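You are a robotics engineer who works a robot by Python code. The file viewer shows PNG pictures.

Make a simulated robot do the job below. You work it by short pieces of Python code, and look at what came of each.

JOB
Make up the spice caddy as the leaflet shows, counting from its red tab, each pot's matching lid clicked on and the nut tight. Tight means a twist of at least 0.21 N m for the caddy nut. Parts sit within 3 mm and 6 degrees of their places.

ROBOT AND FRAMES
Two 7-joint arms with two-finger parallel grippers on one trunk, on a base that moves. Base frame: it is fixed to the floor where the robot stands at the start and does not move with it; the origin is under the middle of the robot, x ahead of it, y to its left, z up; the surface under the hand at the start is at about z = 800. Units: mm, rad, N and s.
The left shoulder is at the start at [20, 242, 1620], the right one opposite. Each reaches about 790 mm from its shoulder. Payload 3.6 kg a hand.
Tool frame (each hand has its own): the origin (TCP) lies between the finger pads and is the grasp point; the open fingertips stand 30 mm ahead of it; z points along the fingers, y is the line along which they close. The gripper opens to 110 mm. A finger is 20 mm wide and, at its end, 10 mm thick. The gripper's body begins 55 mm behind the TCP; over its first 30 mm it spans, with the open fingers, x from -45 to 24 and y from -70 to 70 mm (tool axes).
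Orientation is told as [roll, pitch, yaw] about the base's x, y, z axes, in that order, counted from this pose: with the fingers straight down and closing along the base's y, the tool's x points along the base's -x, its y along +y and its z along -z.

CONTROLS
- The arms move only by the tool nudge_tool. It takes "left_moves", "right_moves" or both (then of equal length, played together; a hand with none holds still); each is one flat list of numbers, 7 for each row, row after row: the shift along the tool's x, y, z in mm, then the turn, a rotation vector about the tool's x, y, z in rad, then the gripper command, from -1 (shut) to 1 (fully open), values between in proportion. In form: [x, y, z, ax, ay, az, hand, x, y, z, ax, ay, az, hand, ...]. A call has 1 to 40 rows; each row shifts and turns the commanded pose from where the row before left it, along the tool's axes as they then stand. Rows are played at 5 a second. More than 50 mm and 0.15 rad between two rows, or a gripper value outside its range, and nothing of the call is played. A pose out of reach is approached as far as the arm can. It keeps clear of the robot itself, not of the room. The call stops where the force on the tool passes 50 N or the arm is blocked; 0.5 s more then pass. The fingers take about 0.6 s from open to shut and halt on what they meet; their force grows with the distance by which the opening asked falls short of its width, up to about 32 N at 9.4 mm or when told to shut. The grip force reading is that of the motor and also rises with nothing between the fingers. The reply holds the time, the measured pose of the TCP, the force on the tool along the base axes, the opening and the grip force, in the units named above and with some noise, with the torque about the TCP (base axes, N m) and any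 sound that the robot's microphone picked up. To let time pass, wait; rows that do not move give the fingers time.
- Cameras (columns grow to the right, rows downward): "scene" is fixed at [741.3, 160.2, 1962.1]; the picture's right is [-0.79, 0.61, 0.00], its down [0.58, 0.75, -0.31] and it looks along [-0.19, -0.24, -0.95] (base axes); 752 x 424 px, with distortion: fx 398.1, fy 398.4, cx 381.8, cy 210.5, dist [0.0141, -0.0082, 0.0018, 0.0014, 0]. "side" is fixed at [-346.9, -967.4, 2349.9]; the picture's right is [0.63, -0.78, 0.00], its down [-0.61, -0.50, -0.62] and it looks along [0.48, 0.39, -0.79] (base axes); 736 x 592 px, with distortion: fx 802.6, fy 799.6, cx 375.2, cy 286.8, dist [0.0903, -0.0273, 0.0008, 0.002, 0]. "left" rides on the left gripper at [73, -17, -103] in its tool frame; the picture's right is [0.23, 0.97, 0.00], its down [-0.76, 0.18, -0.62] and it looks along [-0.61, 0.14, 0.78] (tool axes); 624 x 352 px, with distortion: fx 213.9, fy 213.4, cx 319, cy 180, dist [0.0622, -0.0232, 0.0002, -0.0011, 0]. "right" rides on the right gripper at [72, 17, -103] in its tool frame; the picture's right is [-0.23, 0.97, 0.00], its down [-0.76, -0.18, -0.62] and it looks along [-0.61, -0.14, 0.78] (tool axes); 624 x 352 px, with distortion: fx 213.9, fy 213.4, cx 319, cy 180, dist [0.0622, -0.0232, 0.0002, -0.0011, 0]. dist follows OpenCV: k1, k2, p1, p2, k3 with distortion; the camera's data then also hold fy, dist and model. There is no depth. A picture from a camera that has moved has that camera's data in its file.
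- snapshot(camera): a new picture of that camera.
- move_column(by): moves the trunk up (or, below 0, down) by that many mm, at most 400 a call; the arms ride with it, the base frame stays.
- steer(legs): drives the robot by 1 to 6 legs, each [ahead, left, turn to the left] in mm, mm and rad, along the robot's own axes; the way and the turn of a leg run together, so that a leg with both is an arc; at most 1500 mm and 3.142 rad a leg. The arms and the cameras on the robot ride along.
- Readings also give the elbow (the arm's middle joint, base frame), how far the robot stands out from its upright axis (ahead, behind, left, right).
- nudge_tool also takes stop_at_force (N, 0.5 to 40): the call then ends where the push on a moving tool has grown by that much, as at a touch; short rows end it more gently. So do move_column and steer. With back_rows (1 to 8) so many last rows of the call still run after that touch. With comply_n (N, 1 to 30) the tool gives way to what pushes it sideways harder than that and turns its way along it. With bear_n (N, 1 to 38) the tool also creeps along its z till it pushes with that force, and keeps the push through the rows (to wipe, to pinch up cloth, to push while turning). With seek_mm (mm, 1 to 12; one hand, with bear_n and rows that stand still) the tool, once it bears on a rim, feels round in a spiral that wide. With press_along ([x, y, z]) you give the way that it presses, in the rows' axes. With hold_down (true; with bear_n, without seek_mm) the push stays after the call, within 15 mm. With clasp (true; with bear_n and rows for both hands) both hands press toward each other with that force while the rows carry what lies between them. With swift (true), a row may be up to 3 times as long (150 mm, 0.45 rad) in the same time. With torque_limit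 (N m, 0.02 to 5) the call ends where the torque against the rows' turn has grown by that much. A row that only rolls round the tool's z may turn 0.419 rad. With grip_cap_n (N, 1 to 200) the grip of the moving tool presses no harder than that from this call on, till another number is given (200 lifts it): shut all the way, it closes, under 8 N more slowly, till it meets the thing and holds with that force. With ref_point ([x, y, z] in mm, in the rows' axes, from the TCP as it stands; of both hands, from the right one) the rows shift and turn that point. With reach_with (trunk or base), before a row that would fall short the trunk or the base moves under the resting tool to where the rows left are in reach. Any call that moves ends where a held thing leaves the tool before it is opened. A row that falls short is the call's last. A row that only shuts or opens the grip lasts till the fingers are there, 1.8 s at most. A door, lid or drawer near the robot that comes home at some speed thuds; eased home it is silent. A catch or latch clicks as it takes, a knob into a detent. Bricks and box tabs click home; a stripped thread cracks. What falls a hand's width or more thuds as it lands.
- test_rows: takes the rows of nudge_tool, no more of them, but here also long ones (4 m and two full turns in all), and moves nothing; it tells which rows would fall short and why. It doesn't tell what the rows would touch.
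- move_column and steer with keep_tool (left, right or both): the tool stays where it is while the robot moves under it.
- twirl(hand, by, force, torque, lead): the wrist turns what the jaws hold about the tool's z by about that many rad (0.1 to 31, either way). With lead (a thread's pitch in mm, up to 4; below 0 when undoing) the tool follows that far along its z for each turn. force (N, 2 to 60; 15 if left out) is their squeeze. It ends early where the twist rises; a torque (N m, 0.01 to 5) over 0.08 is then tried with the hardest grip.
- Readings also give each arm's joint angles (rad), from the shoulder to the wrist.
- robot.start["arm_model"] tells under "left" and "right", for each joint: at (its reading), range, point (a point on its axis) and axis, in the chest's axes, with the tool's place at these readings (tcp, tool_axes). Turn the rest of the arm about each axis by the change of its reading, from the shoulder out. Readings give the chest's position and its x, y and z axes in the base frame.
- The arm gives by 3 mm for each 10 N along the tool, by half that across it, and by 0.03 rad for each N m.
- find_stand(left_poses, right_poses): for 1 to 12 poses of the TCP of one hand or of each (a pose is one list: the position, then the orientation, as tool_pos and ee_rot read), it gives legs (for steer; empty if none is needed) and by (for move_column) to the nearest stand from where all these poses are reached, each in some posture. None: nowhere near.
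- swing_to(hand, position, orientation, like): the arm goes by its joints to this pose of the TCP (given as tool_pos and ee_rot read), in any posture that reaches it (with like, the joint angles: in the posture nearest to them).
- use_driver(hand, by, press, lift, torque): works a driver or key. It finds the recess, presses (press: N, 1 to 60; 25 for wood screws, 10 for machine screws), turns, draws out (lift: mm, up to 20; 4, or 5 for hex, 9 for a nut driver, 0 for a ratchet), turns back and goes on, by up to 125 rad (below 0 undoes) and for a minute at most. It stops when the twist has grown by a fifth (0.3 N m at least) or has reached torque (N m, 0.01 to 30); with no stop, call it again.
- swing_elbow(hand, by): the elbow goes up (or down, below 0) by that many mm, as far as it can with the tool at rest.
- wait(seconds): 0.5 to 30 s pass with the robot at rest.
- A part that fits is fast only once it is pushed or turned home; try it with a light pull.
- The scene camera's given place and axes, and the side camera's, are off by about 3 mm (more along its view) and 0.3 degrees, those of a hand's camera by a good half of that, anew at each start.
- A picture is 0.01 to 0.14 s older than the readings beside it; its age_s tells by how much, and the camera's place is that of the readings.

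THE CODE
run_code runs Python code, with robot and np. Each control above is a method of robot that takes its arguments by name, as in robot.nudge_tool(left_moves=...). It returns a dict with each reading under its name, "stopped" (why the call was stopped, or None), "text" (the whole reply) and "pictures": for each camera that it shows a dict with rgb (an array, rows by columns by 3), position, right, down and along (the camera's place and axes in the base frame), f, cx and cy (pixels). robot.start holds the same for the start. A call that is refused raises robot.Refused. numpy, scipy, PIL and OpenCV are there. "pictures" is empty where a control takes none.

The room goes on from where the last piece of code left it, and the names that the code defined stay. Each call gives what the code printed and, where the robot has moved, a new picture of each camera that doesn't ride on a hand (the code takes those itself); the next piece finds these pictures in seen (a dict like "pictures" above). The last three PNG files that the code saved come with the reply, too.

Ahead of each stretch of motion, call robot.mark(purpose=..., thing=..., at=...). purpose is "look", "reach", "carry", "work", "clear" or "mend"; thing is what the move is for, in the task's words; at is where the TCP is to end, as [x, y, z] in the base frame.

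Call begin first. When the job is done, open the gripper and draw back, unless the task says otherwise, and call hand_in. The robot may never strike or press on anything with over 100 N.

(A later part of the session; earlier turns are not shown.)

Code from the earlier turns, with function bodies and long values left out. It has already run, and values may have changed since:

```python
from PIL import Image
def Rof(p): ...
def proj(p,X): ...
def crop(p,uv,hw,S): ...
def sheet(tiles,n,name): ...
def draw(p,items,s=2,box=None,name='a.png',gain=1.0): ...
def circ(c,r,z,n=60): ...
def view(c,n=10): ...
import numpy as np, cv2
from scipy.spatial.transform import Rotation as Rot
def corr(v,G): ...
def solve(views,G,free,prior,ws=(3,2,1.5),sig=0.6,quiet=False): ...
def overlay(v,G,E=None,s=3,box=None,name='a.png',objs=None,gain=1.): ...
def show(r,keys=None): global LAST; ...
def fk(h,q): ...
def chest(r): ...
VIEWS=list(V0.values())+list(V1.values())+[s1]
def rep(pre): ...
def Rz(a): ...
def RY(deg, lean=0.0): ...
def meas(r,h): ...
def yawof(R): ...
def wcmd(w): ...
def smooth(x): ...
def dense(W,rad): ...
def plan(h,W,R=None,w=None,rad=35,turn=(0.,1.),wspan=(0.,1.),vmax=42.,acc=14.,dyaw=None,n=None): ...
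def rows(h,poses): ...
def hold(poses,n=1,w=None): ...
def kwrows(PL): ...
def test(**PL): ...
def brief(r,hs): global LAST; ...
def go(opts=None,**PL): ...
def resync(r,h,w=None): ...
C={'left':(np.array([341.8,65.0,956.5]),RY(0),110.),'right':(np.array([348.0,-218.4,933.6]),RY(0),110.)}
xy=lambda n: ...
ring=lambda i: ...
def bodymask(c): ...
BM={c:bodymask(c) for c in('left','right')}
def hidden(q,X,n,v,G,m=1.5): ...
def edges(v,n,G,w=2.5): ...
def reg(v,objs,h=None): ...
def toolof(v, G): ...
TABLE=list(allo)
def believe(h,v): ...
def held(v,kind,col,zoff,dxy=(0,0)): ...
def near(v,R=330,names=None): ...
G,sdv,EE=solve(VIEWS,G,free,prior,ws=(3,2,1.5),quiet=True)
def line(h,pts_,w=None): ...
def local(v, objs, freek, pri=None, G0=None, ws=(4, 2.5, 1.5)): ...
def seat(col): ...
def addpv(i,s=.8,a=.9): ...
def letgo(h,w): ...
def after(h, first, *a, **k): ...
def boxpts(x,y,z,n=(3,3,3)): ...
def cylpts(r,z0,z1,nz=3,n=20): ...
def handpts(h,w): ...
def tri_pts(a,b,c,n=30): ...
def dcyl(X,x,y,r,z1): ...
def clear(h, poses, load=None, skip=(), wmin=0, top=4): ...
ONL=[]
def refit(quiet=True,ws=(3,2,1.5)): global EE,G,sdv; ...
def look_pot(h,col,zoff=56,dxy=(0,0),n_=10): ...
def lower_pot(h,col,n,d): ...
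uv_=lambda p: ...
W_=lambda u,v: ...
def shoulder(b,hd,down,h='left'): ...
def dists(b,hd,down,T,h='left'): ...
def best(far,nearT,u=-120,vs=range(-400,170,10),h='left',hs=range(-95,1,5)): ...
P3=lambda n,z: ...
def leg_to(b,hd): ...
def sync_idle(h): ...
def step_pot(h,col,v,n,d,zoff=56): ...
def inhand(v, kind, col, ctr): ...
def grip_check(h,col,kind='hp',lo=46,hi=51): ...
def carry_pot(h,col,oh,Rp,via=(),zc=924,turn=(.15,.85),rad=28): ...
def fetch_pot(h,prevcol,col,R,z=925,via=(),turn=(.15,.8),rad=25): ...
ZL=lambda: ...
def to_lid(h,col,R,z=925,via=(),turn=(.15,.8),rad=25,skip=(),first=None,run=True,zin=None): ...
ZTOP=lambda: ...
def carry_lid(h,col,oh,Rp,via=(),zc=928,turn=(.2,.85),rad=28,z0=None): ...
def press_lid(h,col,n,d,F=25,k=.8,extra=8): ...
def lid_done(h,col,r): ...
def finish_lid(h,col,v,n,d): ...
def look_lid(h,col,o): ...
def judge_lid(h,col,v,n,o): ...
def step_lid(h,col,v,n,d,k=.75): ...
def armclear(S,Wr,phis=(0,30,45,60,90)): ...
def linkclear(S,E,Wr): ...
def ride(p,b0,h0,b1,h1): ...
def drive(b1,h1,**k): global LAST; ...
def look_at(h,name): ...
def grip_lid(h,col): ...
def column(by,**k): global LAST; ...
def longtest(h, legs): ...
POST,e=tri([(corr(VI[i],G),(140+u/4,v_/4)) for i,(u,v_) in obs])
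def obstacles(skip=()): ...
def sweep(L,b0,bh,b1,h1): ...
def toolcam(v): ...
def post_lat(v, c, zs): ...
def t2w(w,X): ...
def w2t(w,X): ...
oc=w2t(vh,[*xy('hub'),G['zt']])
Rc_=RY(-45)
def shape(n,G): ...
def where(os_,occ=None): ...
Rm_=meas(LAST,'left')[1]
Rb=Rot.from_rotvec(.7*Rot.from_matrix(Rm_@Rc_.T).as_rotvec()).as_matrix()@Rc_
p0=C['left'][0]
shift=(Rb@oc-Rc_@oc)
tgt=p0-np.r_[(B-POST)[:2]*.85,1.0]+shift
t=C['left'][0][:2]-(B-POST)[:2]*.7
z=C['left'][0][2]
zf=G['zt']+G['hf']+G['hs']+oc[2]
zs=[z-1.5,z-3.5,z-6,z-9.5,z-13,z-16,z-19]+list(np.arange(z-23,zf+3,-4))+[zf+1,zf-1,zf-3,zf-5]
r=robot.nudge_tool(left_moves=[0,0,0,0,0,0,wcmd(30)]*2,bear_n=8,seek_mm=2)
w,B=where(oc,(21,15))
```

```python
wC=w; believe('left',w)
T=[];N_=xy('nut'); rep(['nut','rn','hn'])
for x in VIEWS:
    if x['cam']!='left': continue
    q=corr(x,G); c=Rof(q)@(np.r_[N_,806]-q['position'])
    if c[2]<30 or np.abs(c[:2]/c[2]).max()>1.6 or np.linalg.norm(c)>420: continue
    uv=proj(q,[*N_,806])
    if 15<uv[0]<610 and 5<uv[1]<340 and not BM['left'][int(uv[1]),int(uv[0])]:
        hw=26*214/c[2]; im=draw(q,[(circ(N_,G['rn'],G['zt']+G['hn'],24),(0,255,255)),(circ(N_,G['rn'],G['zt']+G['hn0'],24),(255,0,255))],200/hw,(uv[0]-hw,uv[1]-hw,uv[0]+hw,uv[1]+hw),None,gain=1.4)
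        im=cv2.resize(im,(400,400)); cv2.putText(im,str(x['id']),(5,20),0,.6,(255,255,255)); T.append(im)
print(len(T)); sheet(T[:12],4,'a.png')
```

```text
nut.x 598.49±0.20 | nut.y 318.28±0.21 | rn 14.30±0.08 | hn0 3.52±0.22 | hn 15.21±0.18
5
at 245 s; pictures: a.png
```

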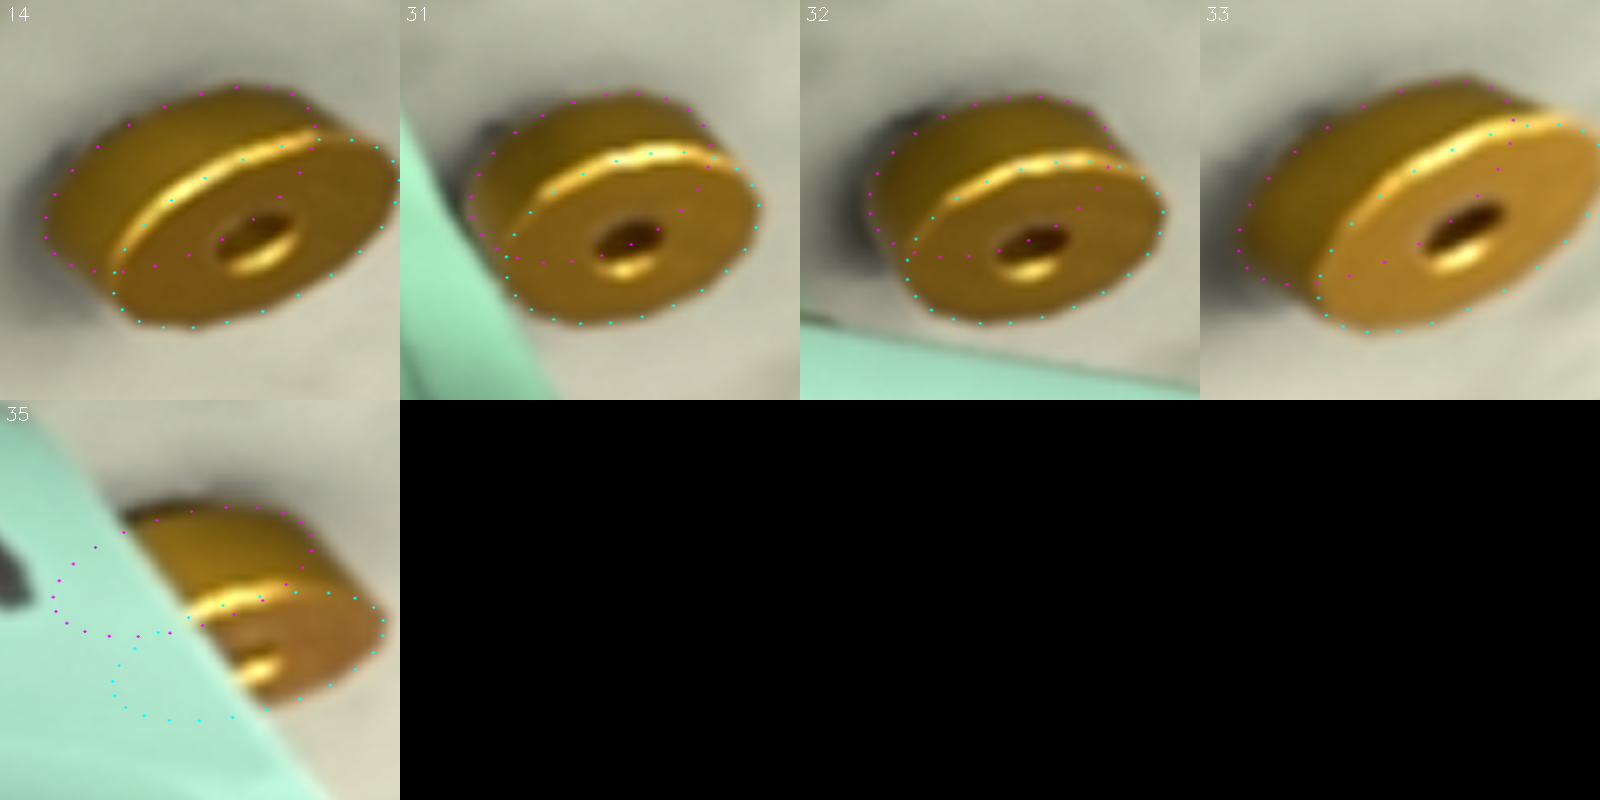

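```python
COV=(POST[0],POST[1],121.,868.)
_obst=obstacles
def obstacles(skip=()):
    o=_obst(skip); o['cover']=COV; o['coverhub']=(POST[0],POST[1],21.,880.)
    return {k:x for k,x in o.items() if k not in skip}
t=C['left'][0][:2]; ZN=G['zt']+34.5
p=after('left',letgo('left',56),[[*t,938],[590,170,925],[*N_,880],[*N_,ZN+16]],RY(65),48,turn=(.1,.9),wspan=(.2,.7),rad=[14,80,22])
p2=after('left',hold(after('left',p,[[*N_,ZN]]),1,18),[[*N_,880],[590,170,930],[*POST[:2],945],[*POST[:2],932]],RY(65),rad=[20,80,10])
clear('left',p,skip=['nut'],wmin=42,top=5)
if test(left=p) and test(left=p2[:40]):
    robot.mark(purpose='reach',thing='caddy nut',at=[*N_,ZN]); go(left=p)
    v=look_at('left','nut'); N_=xy('nut')
    draw(corr(v,G),[(circ(N_,G['rn'],G['zt']+G['hn'],24),(0,255,255)),(circ(N_,4,G['zt']+G['hn'],16),(0,255,255))],11,(270,85,370,175),'b.png')
```

```text
clearance [(('finger', 'coverhub'), (-0.8, 1)), (('finger', 'cover'), (2.1, 1)), (('finger', 'post'), (13.6, 5)), (('finger', 'onl_red'), (22.3, 1)), (('finger', 'onl_purple'), (25.4, 1))]
test {'left': 22} every row is in reach
test {'left': 40} every row is in reach
left: pos [602.  319.1 848.7] err [ 3.5  0.8 -0.6] rot err [-2. -0. -3.] yaw 64.8 F [0.1, -0.4, -0.3] T [0.01, 0.0, -0.01] w 48.5 gf 0.1 elbow [379.2, 171.1, 1147.7] q [-0.799, 0.344, 1.41, 0.873, 1.384, -1.473, 1.051]
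t 250.4 chest [80.8, -126.5, 1342.3] stopped None ["left joints allow a turn about the tool's z of: [4.014, -1.92]"]
tool-cmd [ 3.4  1.2 -1.5] nut-tool [-3.4 -1.3] {'nut': 39}
at 250 s; pictures: scene, side, a.png, b.png
```

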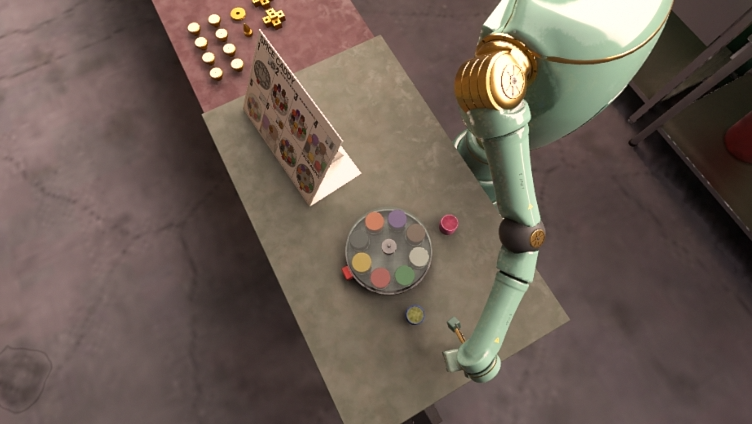

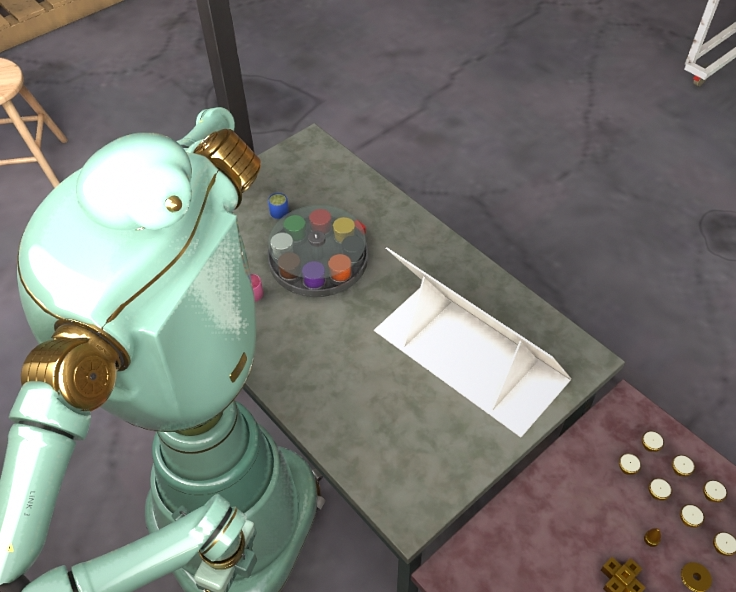

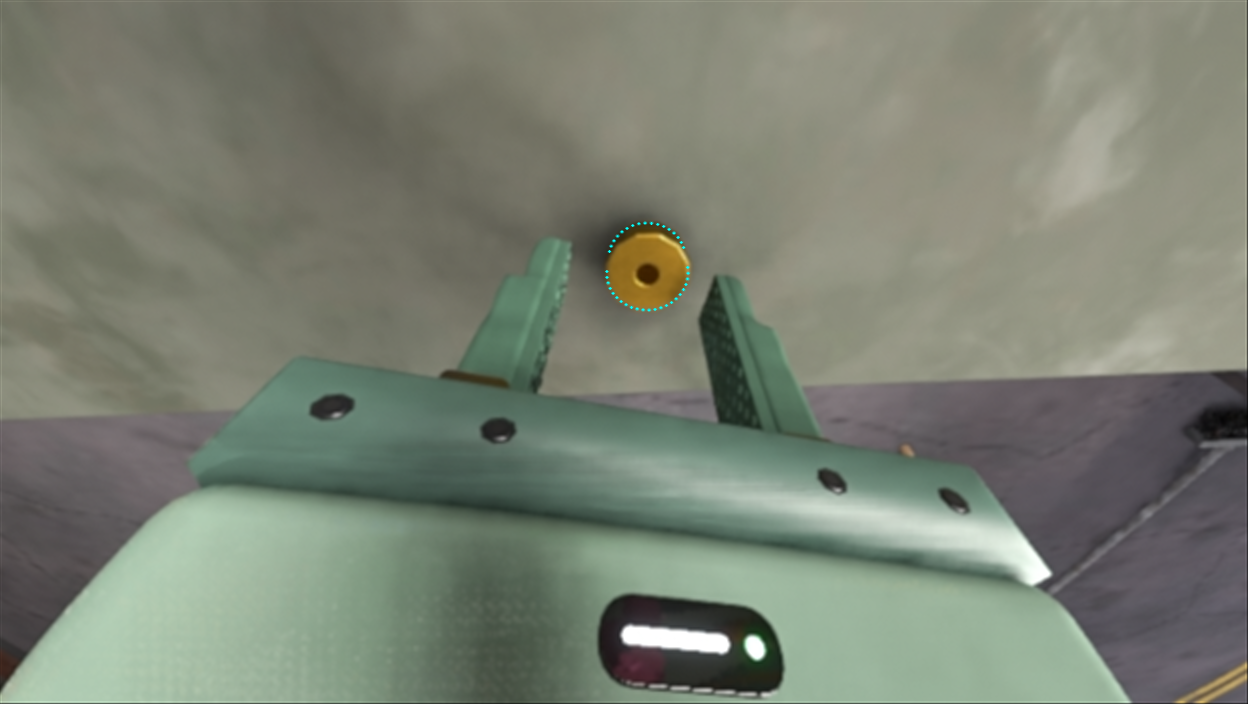

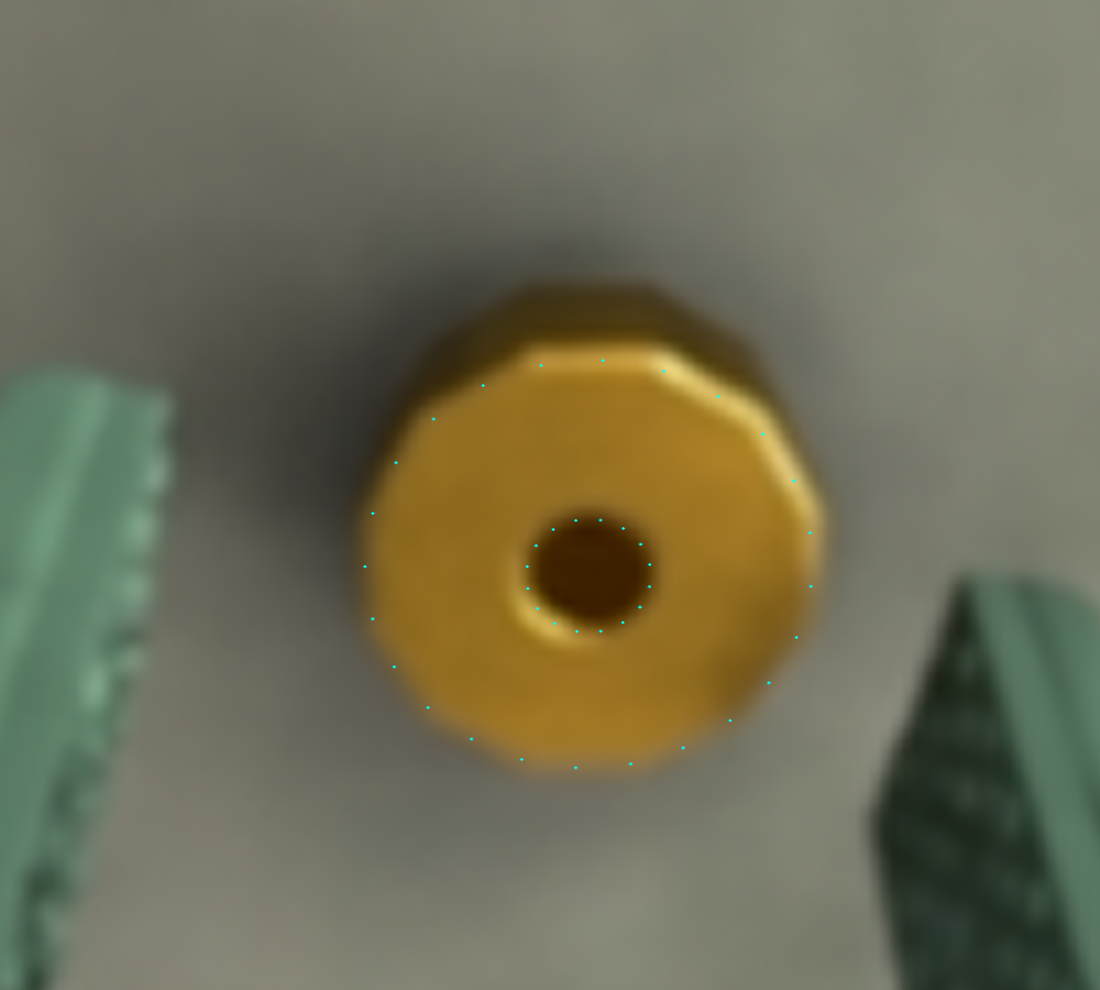

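```python
import inspect
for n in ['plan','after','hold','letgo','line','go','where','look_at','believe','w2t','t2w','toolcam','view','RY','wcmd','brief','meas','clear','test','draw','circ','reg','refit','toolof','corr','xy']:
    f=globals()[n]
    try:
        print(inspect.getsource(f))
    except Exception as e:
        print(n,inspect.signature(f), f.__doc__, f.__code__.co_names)
print(C['left'], ZN, POST, N_, zt)
```

```text
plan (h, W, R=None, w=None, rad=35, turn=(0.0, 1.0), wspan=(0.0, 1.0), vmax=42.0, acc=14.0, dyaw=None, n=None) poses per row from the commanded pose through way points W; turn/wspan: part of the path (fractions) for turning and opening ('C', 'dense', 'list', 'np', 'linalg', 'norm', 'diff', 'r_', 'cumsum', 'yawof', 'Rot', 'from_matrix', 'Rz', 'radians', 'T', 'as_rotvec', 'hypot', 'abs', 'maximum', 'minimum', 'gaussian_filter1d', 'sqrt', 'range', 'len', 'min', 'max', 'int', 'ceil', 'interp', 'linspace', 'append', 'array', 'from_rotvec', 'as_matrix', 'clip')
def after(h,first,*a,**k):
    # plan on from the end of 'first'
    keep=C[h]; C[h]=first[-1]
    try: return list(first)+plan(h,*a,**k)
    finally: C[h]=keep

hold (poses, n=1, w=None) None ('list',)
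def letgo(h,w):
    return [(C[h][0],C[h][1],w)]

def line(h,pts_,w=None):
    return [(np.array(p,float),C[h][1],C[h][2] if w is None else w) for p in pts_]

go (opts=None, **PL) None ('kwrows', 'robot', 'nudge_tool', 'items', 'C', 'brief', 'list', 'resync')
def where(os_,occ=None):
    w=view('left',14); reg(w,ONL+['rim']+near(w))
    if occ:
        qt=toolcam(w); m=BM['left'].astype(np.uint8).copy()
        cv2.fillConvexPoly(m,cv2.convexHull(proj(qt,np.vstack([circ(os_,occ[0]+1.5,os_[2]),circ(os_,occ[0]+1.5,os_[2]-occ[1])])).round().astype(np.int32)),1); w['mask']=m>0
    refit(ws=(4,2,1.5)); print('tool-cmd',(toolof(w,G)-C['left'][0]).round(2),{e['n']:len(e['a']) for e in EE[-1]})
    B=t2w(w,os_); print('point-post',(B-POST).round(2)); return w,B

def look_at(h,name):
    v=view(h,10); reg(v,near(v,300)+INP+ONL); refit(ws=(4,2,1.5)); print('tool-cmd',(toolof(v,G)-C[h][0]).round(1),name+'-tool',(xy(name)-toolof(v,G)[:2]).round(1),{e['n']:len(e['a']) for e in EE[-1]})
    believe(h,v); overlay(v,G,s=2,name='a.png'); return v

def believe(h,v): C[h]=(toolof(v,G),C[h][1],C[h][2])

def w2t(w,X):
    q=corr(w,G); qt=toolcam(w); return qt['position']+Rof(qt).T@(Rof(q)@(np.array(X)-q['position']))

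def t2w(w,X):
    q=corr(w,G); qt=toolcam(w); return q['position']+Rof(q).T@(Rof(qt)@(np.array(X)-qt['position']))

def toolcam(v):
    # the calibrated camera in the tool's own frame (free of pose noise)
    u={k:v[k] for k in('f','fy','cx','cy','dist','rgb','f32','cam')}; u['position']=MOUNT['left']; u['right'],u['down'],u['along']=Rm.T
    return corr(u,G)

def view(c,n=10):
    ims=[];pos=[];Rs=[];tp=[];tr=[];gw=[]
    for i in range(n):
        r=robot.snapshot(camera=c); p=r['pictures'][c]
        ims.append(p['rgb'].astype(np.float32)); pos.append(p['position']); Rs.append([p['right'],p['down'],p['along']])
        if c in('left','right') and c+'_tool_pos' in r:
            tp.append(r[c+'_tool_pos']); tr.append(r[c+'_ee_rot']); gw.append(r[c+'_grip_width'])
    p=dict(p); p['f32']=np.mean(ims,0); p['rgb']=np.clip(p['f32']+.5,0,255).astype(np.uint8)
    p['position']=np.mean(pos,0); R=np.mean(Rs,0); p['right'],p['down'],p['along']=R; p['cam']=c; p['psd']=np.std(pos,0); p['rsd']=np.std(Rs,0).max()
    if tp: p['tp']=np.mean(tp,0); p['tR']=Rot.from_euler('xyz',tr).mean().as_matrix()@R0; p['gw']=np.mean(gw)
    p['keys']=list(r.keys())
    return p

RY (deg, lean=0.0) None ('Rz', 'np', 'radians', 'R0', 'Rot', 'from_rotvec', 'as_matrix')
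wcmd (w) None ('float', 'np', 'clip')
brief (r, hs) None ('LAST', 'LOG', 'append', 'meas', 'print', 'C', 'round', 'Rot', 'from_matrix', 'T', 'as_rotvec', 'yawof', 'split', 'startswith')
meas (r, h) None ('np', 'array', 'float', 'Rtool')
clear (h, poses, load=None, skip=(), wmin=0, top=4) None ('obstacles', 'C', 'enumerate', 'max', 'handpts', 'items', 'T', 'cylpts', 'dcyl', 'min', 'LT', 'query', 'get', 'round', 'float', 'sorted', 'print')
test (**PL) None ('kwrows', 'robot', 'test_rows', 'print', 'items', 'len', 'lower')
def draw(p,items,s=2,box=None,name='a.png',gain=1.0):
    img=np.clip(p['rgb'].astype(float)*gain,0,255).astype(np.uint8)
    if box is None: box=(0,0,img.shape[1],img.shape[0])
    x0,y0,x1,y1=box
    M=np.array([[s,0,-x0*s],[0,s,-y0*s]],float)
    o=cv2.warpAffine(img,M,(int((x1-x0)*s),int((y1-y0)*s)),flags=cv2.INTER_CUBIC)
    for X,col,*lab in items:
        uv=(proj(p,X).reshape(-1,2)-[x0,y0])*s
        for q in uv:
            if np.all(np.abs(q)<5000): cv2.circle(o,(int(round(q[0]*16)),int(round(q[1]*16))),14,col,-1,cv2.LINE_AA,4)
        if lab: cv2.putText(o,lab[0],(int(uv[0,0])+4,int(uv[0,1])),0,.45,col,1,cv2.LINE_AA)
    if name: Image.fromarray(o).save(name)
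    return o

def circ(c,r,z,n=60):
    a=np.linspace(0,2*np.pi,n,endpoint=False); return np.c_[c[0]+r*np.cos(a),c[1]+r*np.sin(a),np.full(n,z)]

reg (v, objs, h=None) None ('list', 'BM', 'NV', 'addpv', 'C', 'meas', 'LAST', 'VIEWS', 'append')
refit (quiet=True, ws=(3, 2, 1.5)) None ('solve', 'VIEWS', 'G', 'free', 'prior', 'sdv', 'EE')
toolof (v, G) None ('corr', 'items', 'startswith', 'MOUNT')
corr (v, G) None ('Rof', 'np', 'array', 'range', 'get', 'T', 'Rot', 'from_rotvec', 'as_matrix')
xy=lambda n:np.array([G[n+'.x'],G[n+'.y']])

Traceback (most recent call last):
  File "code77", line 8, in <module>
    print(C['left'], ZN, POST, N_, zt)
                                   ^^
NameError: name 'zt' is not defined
at 250 s; pictures: none, as the robot has not moved
```

```python
print(C['left'], ZN, POST, N_)
print({k:round(float(v),2) for k,v in G.items() if k.startswith(('nut','zt','post','tray','cover'))})
print(ONL, TABLE)
v=view('left',14)
print(v['tp'],v['gw'])
draw(v,[],s=2,name='a.png')
print(LAST['text'])
```

```text
(array([601.91226816, 319.4871602 , 847.81921629]), array([[-0.42261826, -0.90630779,  0.        ],
       [-0.90630779,  0.42261826,  0.        ],
       [ 0.        ,  0.        , -1.        ]]), np.float64(48.0)) 833.2782255528211 [577.84965394 -22.25333978 893.2       ] [598.47573364 318.18556686]
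{'nut.x': 598.48, 'nut.y': 318.19, 'zt': 798.78, 'tray.x': 577.09, 'tray.y': -22.16}
['onl_orange', 'onl_green', 'onl_yellow', 'onl_black', 'onl_brown', 'onl_white', 'onl_purple', 'onl_red'] ['pot_pink', 'pot_blue', 'nut']
Traceback (most recent call last):
  File "code78", line 5, in <module>
    print(v['tp'],v['gw'])
          ~^^^^^^
KeyError: 'tp'
at 250 s; pictures: none, as the robot has not moved
```

```python
zt=G['zt']
q=corr(v,G)
nt=w2t(v,[*xy('nut'),zt+15.2]); print('nut top in tool',nt.round(2)); print(toolof(v,G))
c=proj(q,np.array([[*xy('nut'),zt+15.2]]))[0]; print(c)
draw(v,[],s=2,name='a.png')
draw(q,[(circ(xy('nut'),14.8,zt+15.2),(255,0,0)),(circ(xy('nut'),4,zt+15.2,16),(0,255,0))],s=8,box=(int(c[0])-50,int(c[1])-40,int(c[0])+50,int(c[1])+40),name='b.png')
print(LAST['text'])
```

```text
nut top in tool [ 2.    3.02 33.9 ]
Traceback (most recent call last):
  File "code79", line 3, in <module>
    nt=w2t(v,[*xy('nut'),zt+15.2]); print('nut top in tool',nt.round(2)); print(toolof(v,G))
                                                                                ~~~~~~^^^^^
KeyError: 'id'
at 250 s; pictures: none, as the robot has not moved
```

```python
v=look_at('left','nut')
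q=corr(v,G)
nt=w2t(v,[*xy('nut'),zt+15.2]); print('nut top in tool',nt.round(2)); print(toolof(v,G))
c=proj(q,np.array([[*xy('nut'),zt+15.2]]))[0]; print(c)
draw(v,[],s=2,name='a.png')
draw(q,[(circ(xy('nut'),14.8,zt+15.2),(255,0,0)),(circ(xy('nut'),4,zt+15.2,16),(0,255,0))],s=8,box=(int(c[0])-50,int(c[1])-40,int(c[0])+50,int(c[1])+40),name='b.png')
print(LAST['text'])
```

```text
tool-cmd [ 0.  -0.1  0. ] nut-tool [-3.5 -1.3] {'nut': 39}
nut top in tool [ 2.5   2.72 33.82]
[601.92813136 319.40834937 847.85388289]
323.5038865439446
Traceback (most recent call last):
  File "code80", line 6, in <module>
    draw(q,[(circ(xy('nut'),14.8,zt+15.2),(255,0,0)),(circ(xy('nut'),4,zt+15.2,16),(0,255,0))],s=8,box=(int(c[0])-50,int(c[1])-40,int(c[0])+50,int(c[1])+40),name='b.png')
                                                                                                            ~^^^
IndexError: invalid index to scalar variable.
at 250 s; pictures: a.png
```

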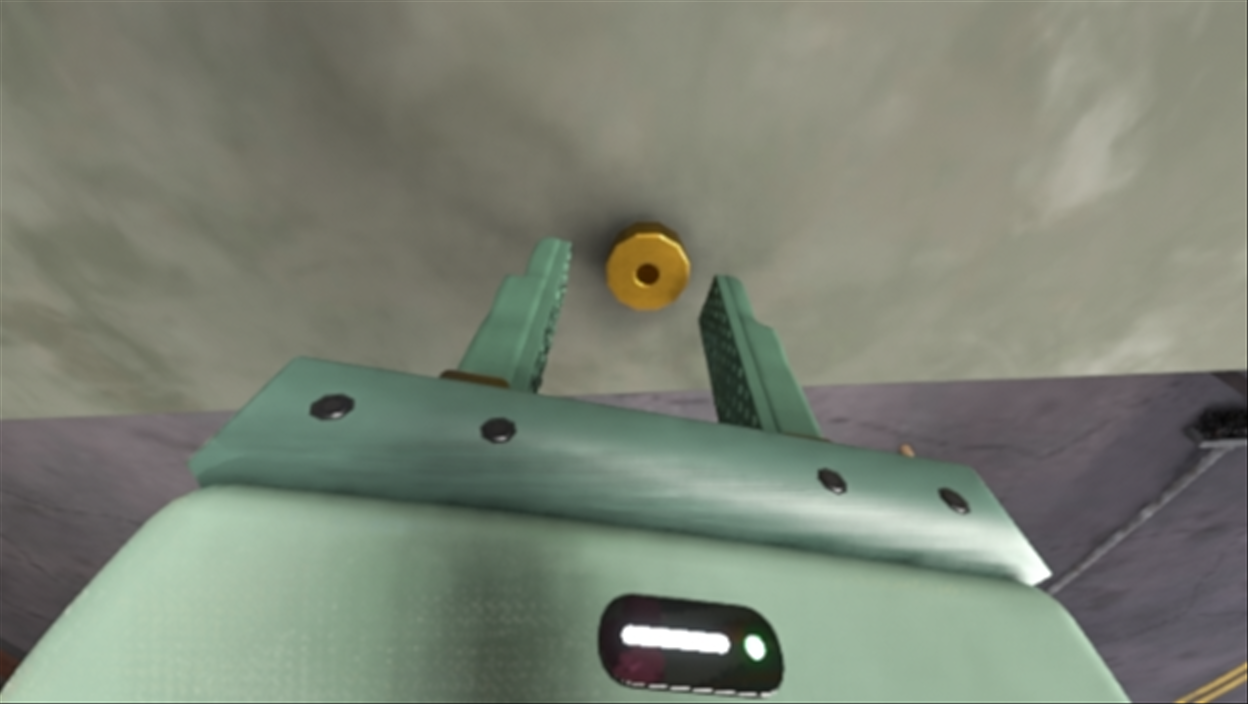

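```python
c=proj(q,np.array([[*xy('nut'),zt+15.2]])).reshape(-1); print(c)
box=(int(c[0])-50,int(c[1])-40,int(c[0])+50,int(c[1])+40)
draw(q,[],s=10,box=box,name='a.png')
draw(q,[(circ(xy('nut'),14.8,zt+15.2),(255,0,0)),(circ(xy('nut'),4,zt+15.2,16),(0,255,0))],s=10,box=box,name='b.png')
print(LAST['text'])
print(robot.start['arm_model']['left'])
```

```text
[323.50388654 137.33151809]
time_s: 250.4
left_tool_pos: [602.0, 319.1, 848.7]
left_ee_rot: [-0.001, 0.002, 1.131]
left_force: [0.1, -0.4, -0.3]
left_wrist_torque: [0.01, 0.0, -0.01]
left_grip_width: 48.5
left_grip_force: 0.1
left_joint angles: [-0.799, 0.344, 1.41, 0.873, 1.384, -1.473, 1.051]
left_elbow: [379.2, 171.1, 1147.7]
right_tool_pos: [-146.0, -497.0, 1019.2]
right_ee_rot: [-0.001, 0.001, -1.262]
right_force: [-0.5, -0.4, 0.1]
right_wrist_torque: [-0.01, 0.03, 0.03]
right_grip_width: 74.2
right_grip_force: 0.1
right_joint angles: [0.515, 1.295, -0.857, 2.265, 1.686, -1.754, 1.436]
right_elbow: [-402.9, -370.4, 1255.0]
left joints allow a turn about the tool's z of: [4.014, -1.92]
trunk travel left (down, up): [-456.0, 307.0]
robot x, y, heading: [72.7, -109.3, -1.265]
stands out: [354.0, 323.0, 689.0, 608.0]
chest position: [80.8, -126.5, 1342.3]
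chest axes: [[0.306, -0.951, -0.0444], [0.9519, 0.3063, 0.0], [0.0136, -0.0423, 0.999]]
{'at': [0.17575, -0.02217, -0.562, 1.61251, 0.86272, -2.21552, 1.35979], 'range': [[-1.15192, 2.96706], [-0.40143, 2.56563], [-2.56563, 2.56563], [0.03491, 2.51327], [-2.86234, 2.86234], [-2.86234, 2.86234], [-3.00197, 3.00197]], 'point': [[19.6, 173.7, 0.2], [19.6, 241.8, 0.2], [36.0, 239.7, -91.9], [98.4, 219.3, -302.2], [180.4, 169.0, -312.2], [341.6, 65.0, -272.9], [341.6, 65.0, -327.9]], 'axis': [[0.0, -1.0, 0.0], [0.9846, 0.0, 0.175], [-0.175, 0.0222, 0.9843], [-0.5279, -0.846, -0.0748], [-0.823, 0.5313, -0.2007], [-0.8468, -0.1815, 0.5], [-0.0002, 0.0, 1.0]], 'slides': [False, False, False, False, False, False, False], 'tcp': [341.6, 65.0, -462.9], 'tool_axes': [[-1.0, -0.0002, -0.0002], [-0.0002, 1.0, 0.0], [0.0002, 0.0, -1.0]]}
at 250 s; pictures: a.png, b.png
```

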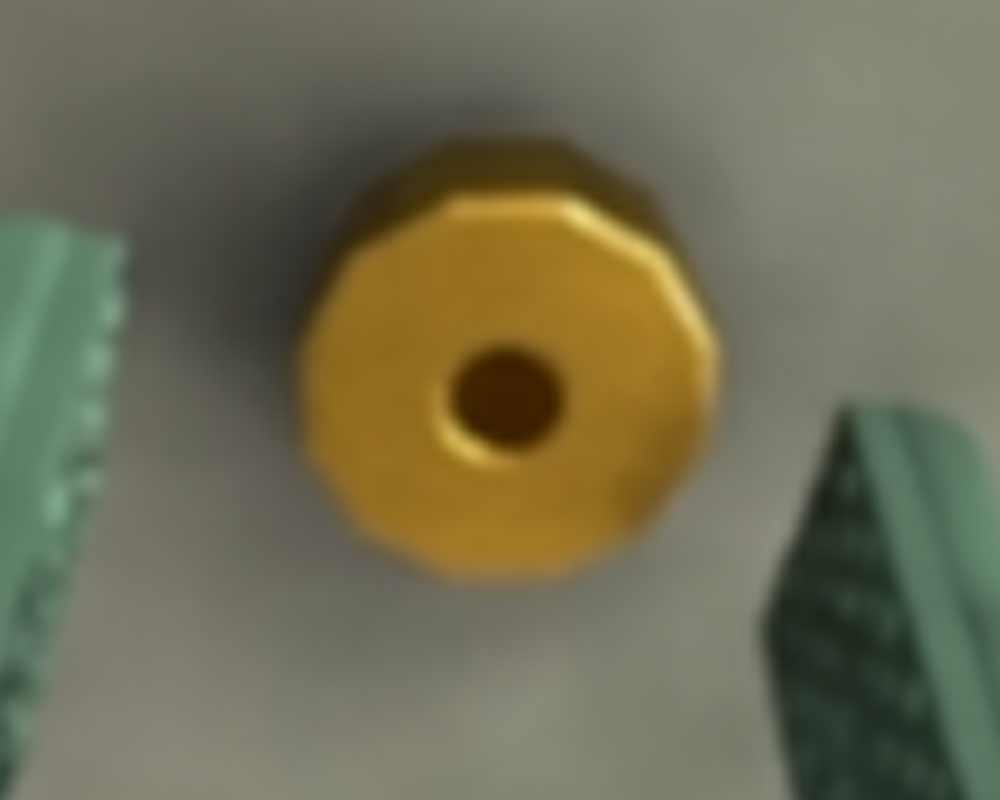

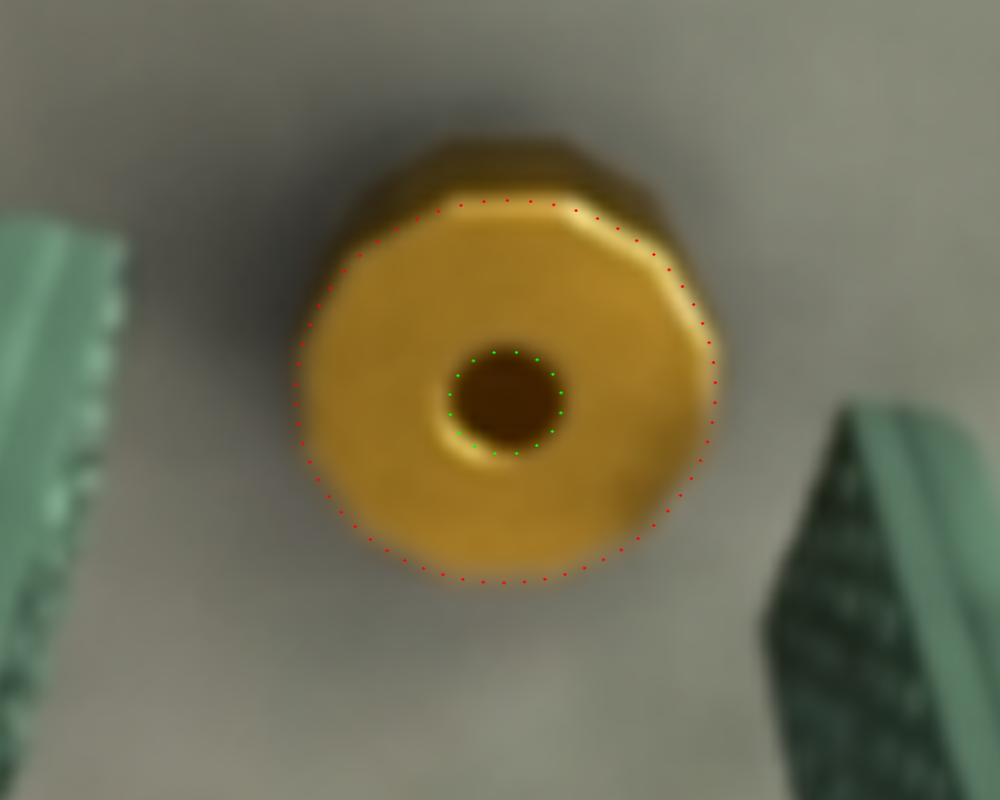

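```python
from scipy.optimize import least_squares as lsq
def bp(q,uv,z):
    r=lsq(lambda a:proj(q,np.array([[a[0],a[1],z]])).reshape(-1)-uv,xy('nut')); return r.x
vs=np.array([(445,195),(570,195),(668,252),(722,350),(555,580),(450,580),(360,530),(302,450),(300,355),(345,255)])/10+[box[0],box[1]]
P_=np.array([bp(q,u,zt+15.2) for u in vs])-xy('nut')
an=np.arctan2(P_[:,1],P_[:,0]); ph=np.degrees(np.angle(np.exp(12j*an).mean()))/12
print(np.hypot(*P_.T).round(1),(np.degrees(an)%30).round(0),ph)
psi=(ph+15-90)%30+60; print('psi',psi)
tg=np.array([*xy('nut'),ZN])
p=plan('left',[[*(xy('nut')*0.8+C['left'][0][:2]*0.2),ZN+7],tg],R=RY(psi),w=44,turn=(0,0.8))
print(len(p)); test(left=p)
robot.mark(purpose='reach',thing='nut',at=[float(x) for x in tg])
r=go({},left=p)
v=look_at('left','nut'); print('nut top in tool',w2t(v,[*xy('nut'),zt+15.2]).round(2))
```

```text
[15.7 15.7 15.6 15.6 15.1 15.1 14.8 15.  14.8 15.5] [3. 3. 4. 3. 3. 3. 2. 2. 3. 3.] 2.7722774218281945
psi 77.77227742182819
3
test {'left': 3} every row is in reach
left: pos [596.9 317.1 833.5] err [-1.6 -1.   0.2] rot err [-2. -1. -3.] yaw 77.6 F [0.2, 0.2, -0.5] T [-0.02, 0.01, -0.04] w 44.2 gf 0.0 elbow [379.1, 163.6, 1143.1] q [-0.77, 0.347, 1.408, 0.824, 1.354, -1.433, 1.232]
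t 251.4 chest [80.9, -126.5, 1342.3] stopped None ["left joints allow a turn about the tool's z of: [4.189, -1.745]"]
tool-cmd [-0.8 -0.2  0. ] nut-tool [0.8 0.1] {'nut': 41}
nut top in tool [-0.57 -0.75 19.16]
at 251 s; pictures: scene, side, a.png
```

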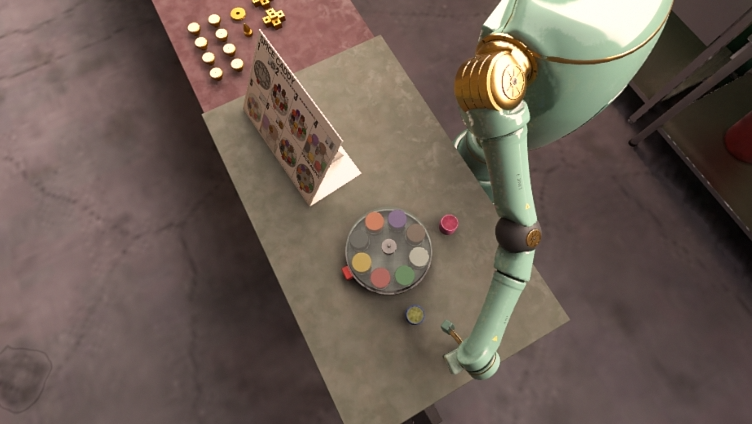

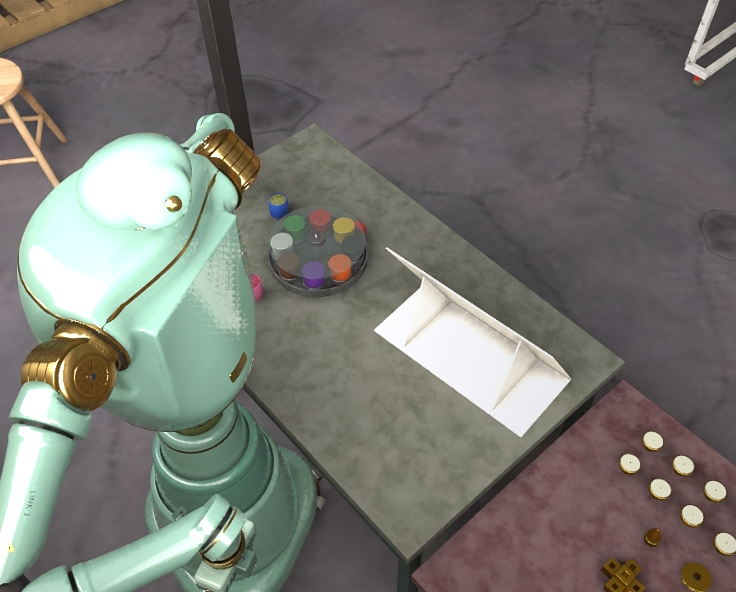

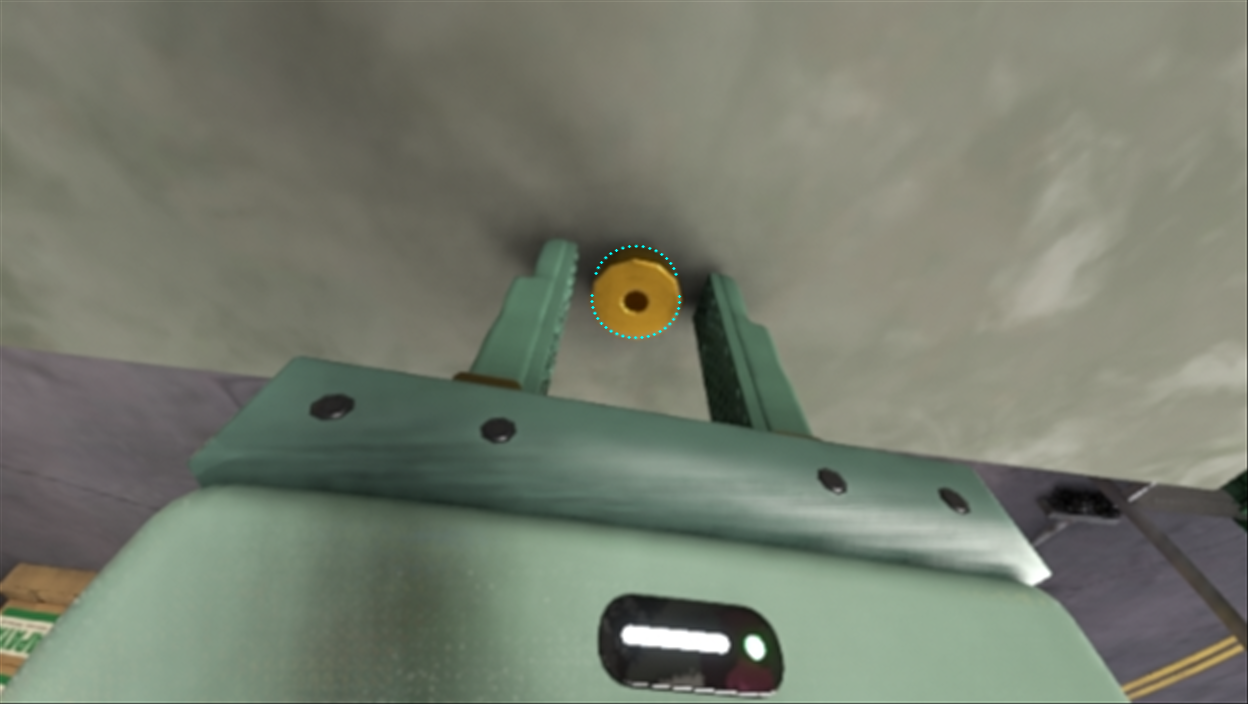

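```python
robot.mark(purpose='reach',thing='nut',at=[float(x) for x in C['left'][0]])
p=letgo('left',18)
r=go({},left=p)
w=view('left',14); qt=toolcam(w)
def nutfit(w,z0=19.2,name='b.png'):
    qt=toolcam(w); c=proj(qt,np.array([[0,0,z0]])).reshape(-1)
    box=(int(c[0])-50,int(c[1])-40,int(c[0])+50,int(c[1])+40)
    draw(qt,[],s=10,box=box,name='a.png')
    a=np.radians(15+30*np.arange(12))
    draw(qt,[(np.c_[15.3*np.cos(a),15.3*np.sin(a),np.full(12,z0)],(255,0,0)),(circ((0,0),4,z0,16),(0,255,0))],s=10,box=box,name=name)
    return box
box=nutfit(w)
print(r['text'])
```

```text
left: pos [597.  317.  833.2] err [-0.6 -1.  -0.1] rot err [-2. -1. -3.] yaw 77.6 F [0.3, -0.3, -0.2] T [0.01, -0.01, 0.02] w 28.2 gf 32.1 elbow [379.1, 163.6, 1143.1] q [-0.77, 0.349, 1.408, 0.822, 1.353, -1.431, 1.23]
t 251.9 chest [80.9, -126.6, 1342.3] stopped None ["left joints allow a turn about the tool's z of: [4.189, -1.745]"]
time_s: 251.9
left_tool_pos: [597.0, 317.0, 833.2]
left_ee_rot: [-0.001, 0.002, 1.354]
left_force: [0.3, -0.3, -0.2]
left_mean force: [0.46, -0.05, 0.02]
left_wrist_torque: [0.01, -0.01, 0.02]
left_grip_width: 28.2
left_grip_force: 32.1
left_joint angles: [-0.77, 0.349, 1.408, 0.822, 1.353, -1.431, 1.23]
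left_elbow: [379.1, 163.6, 1143.1]
right_tool_pos: [-146.0, -497.1, 1019.2]
right_ee_rot: [-0.001, 0.001, -1.262]
right_force: [-0.5, -0.3, 0.1]
right_mean force: [-0.08, 0.01, 0.06]
right_wrist_torque: [0.0, 0.01, -0.01]
right_grip_width: 74.2
right_grip_force: 0.1
right_joint angles: [0.515, 1.295, -0.857, 2.265, 1.686, -1.754, 1.436]
right_elbow: [-402.9, -370.4, 1255.0]
left joints allow a turn about the tool's z of: [4.189, -1.745]
trunk travel left (down, up): [-456.0, 307.0]
robot x, y, heading: [72.7, -109.3, -1.265]
stands out: [354.0, 323.0, 687.0, 608.0]
chest position: [80.9, -126.6, 1342.3]
chest axes: [[0.306, -0.951, -0.0445], [0.9519, 0.3063, 0.0], [0.0137, -0.0424, 0.999]]
at 252 s; pictures: scene, side, a.png, b.png
```

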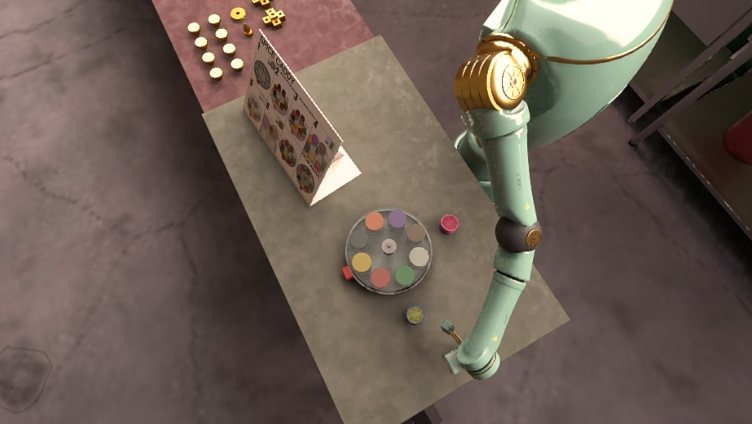

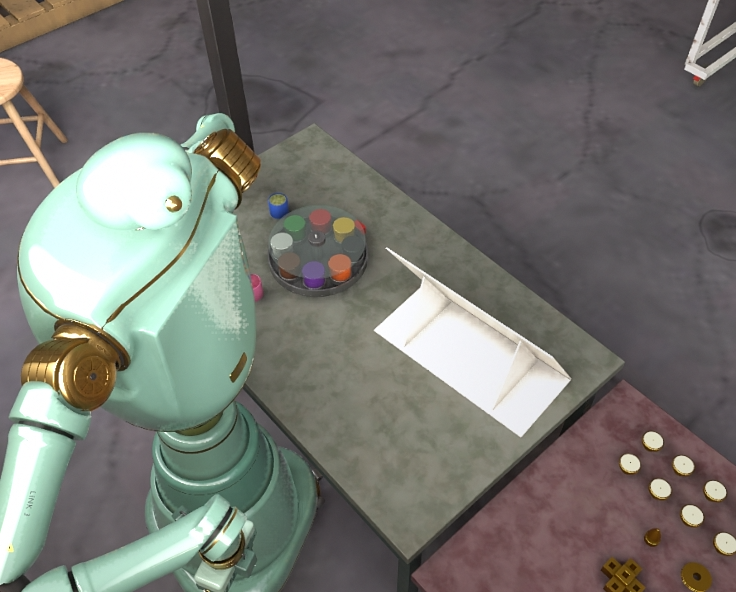

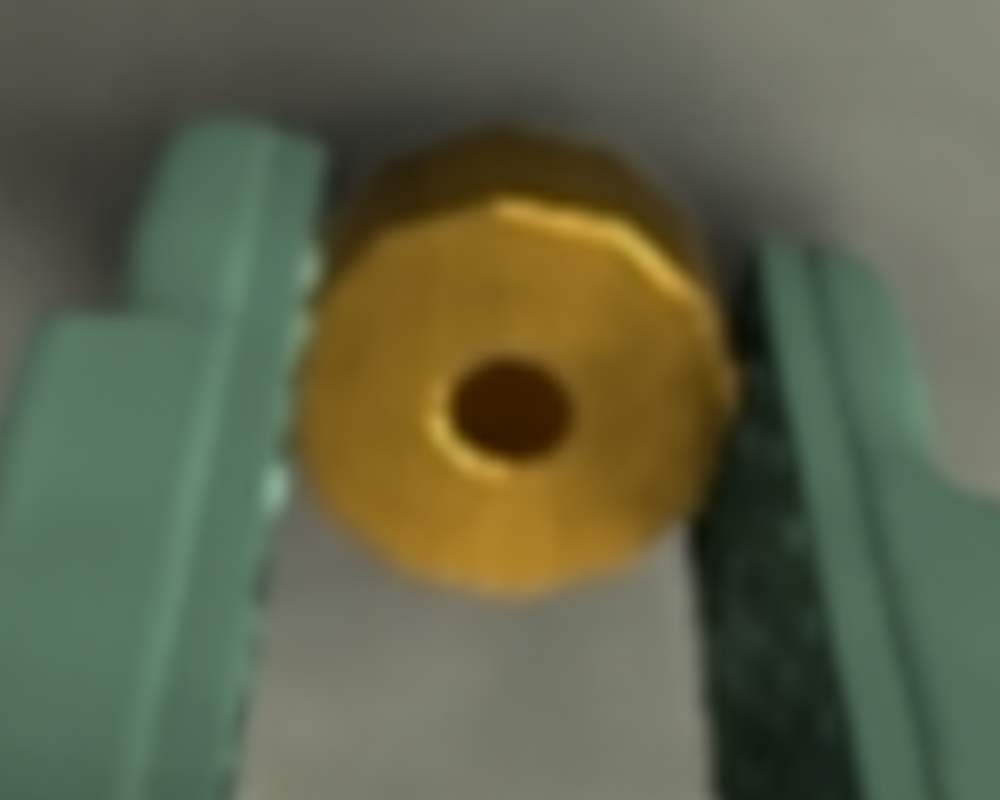

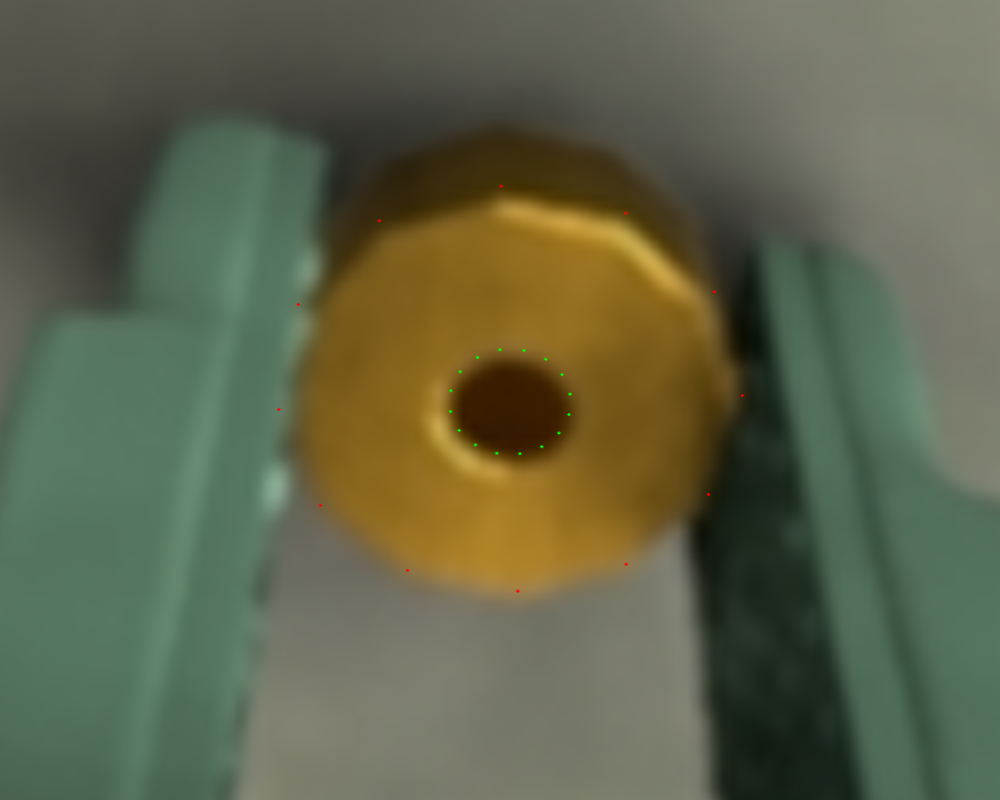

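```python
if 'nut' in TABLE: TABLE.remove('nut')
ON=np.array([-0.65,0.1,34.5])
Rn=C['left'][1]
tgt=POST+[0.2,0,7]-Rn@ON
p0=C['left'][0]
p=plan('left',[p0+[0,-3,45],[594,235,925],[584,70,948],[tgt[0]+0.3,tgt[1]+6,946],tgt],rad=45)
print(len(p),tgt.round(1)); print(np.array([x[0] for x in p]).round(0))
test(left=p)
```

```text
13 [578.  -22.9 934.7]
[[598. 317. 840.]
 [597. 314. 858.]
 [597. 297. 885.]
 [595. 265. 907.]
 [593. 228. 922.]
 [591. 189. 931.]
 [589. 150. 937.]
 [586. 110. 942.]
 [584.  70. 946.]
 [581.  31. 947.]
 [579.  -1. 945.]
 [578. -19. 939.]
 [578. -23. 935.]]
test {'left': 13} every row is in reach
at 252 s; pictures: scene, side
```

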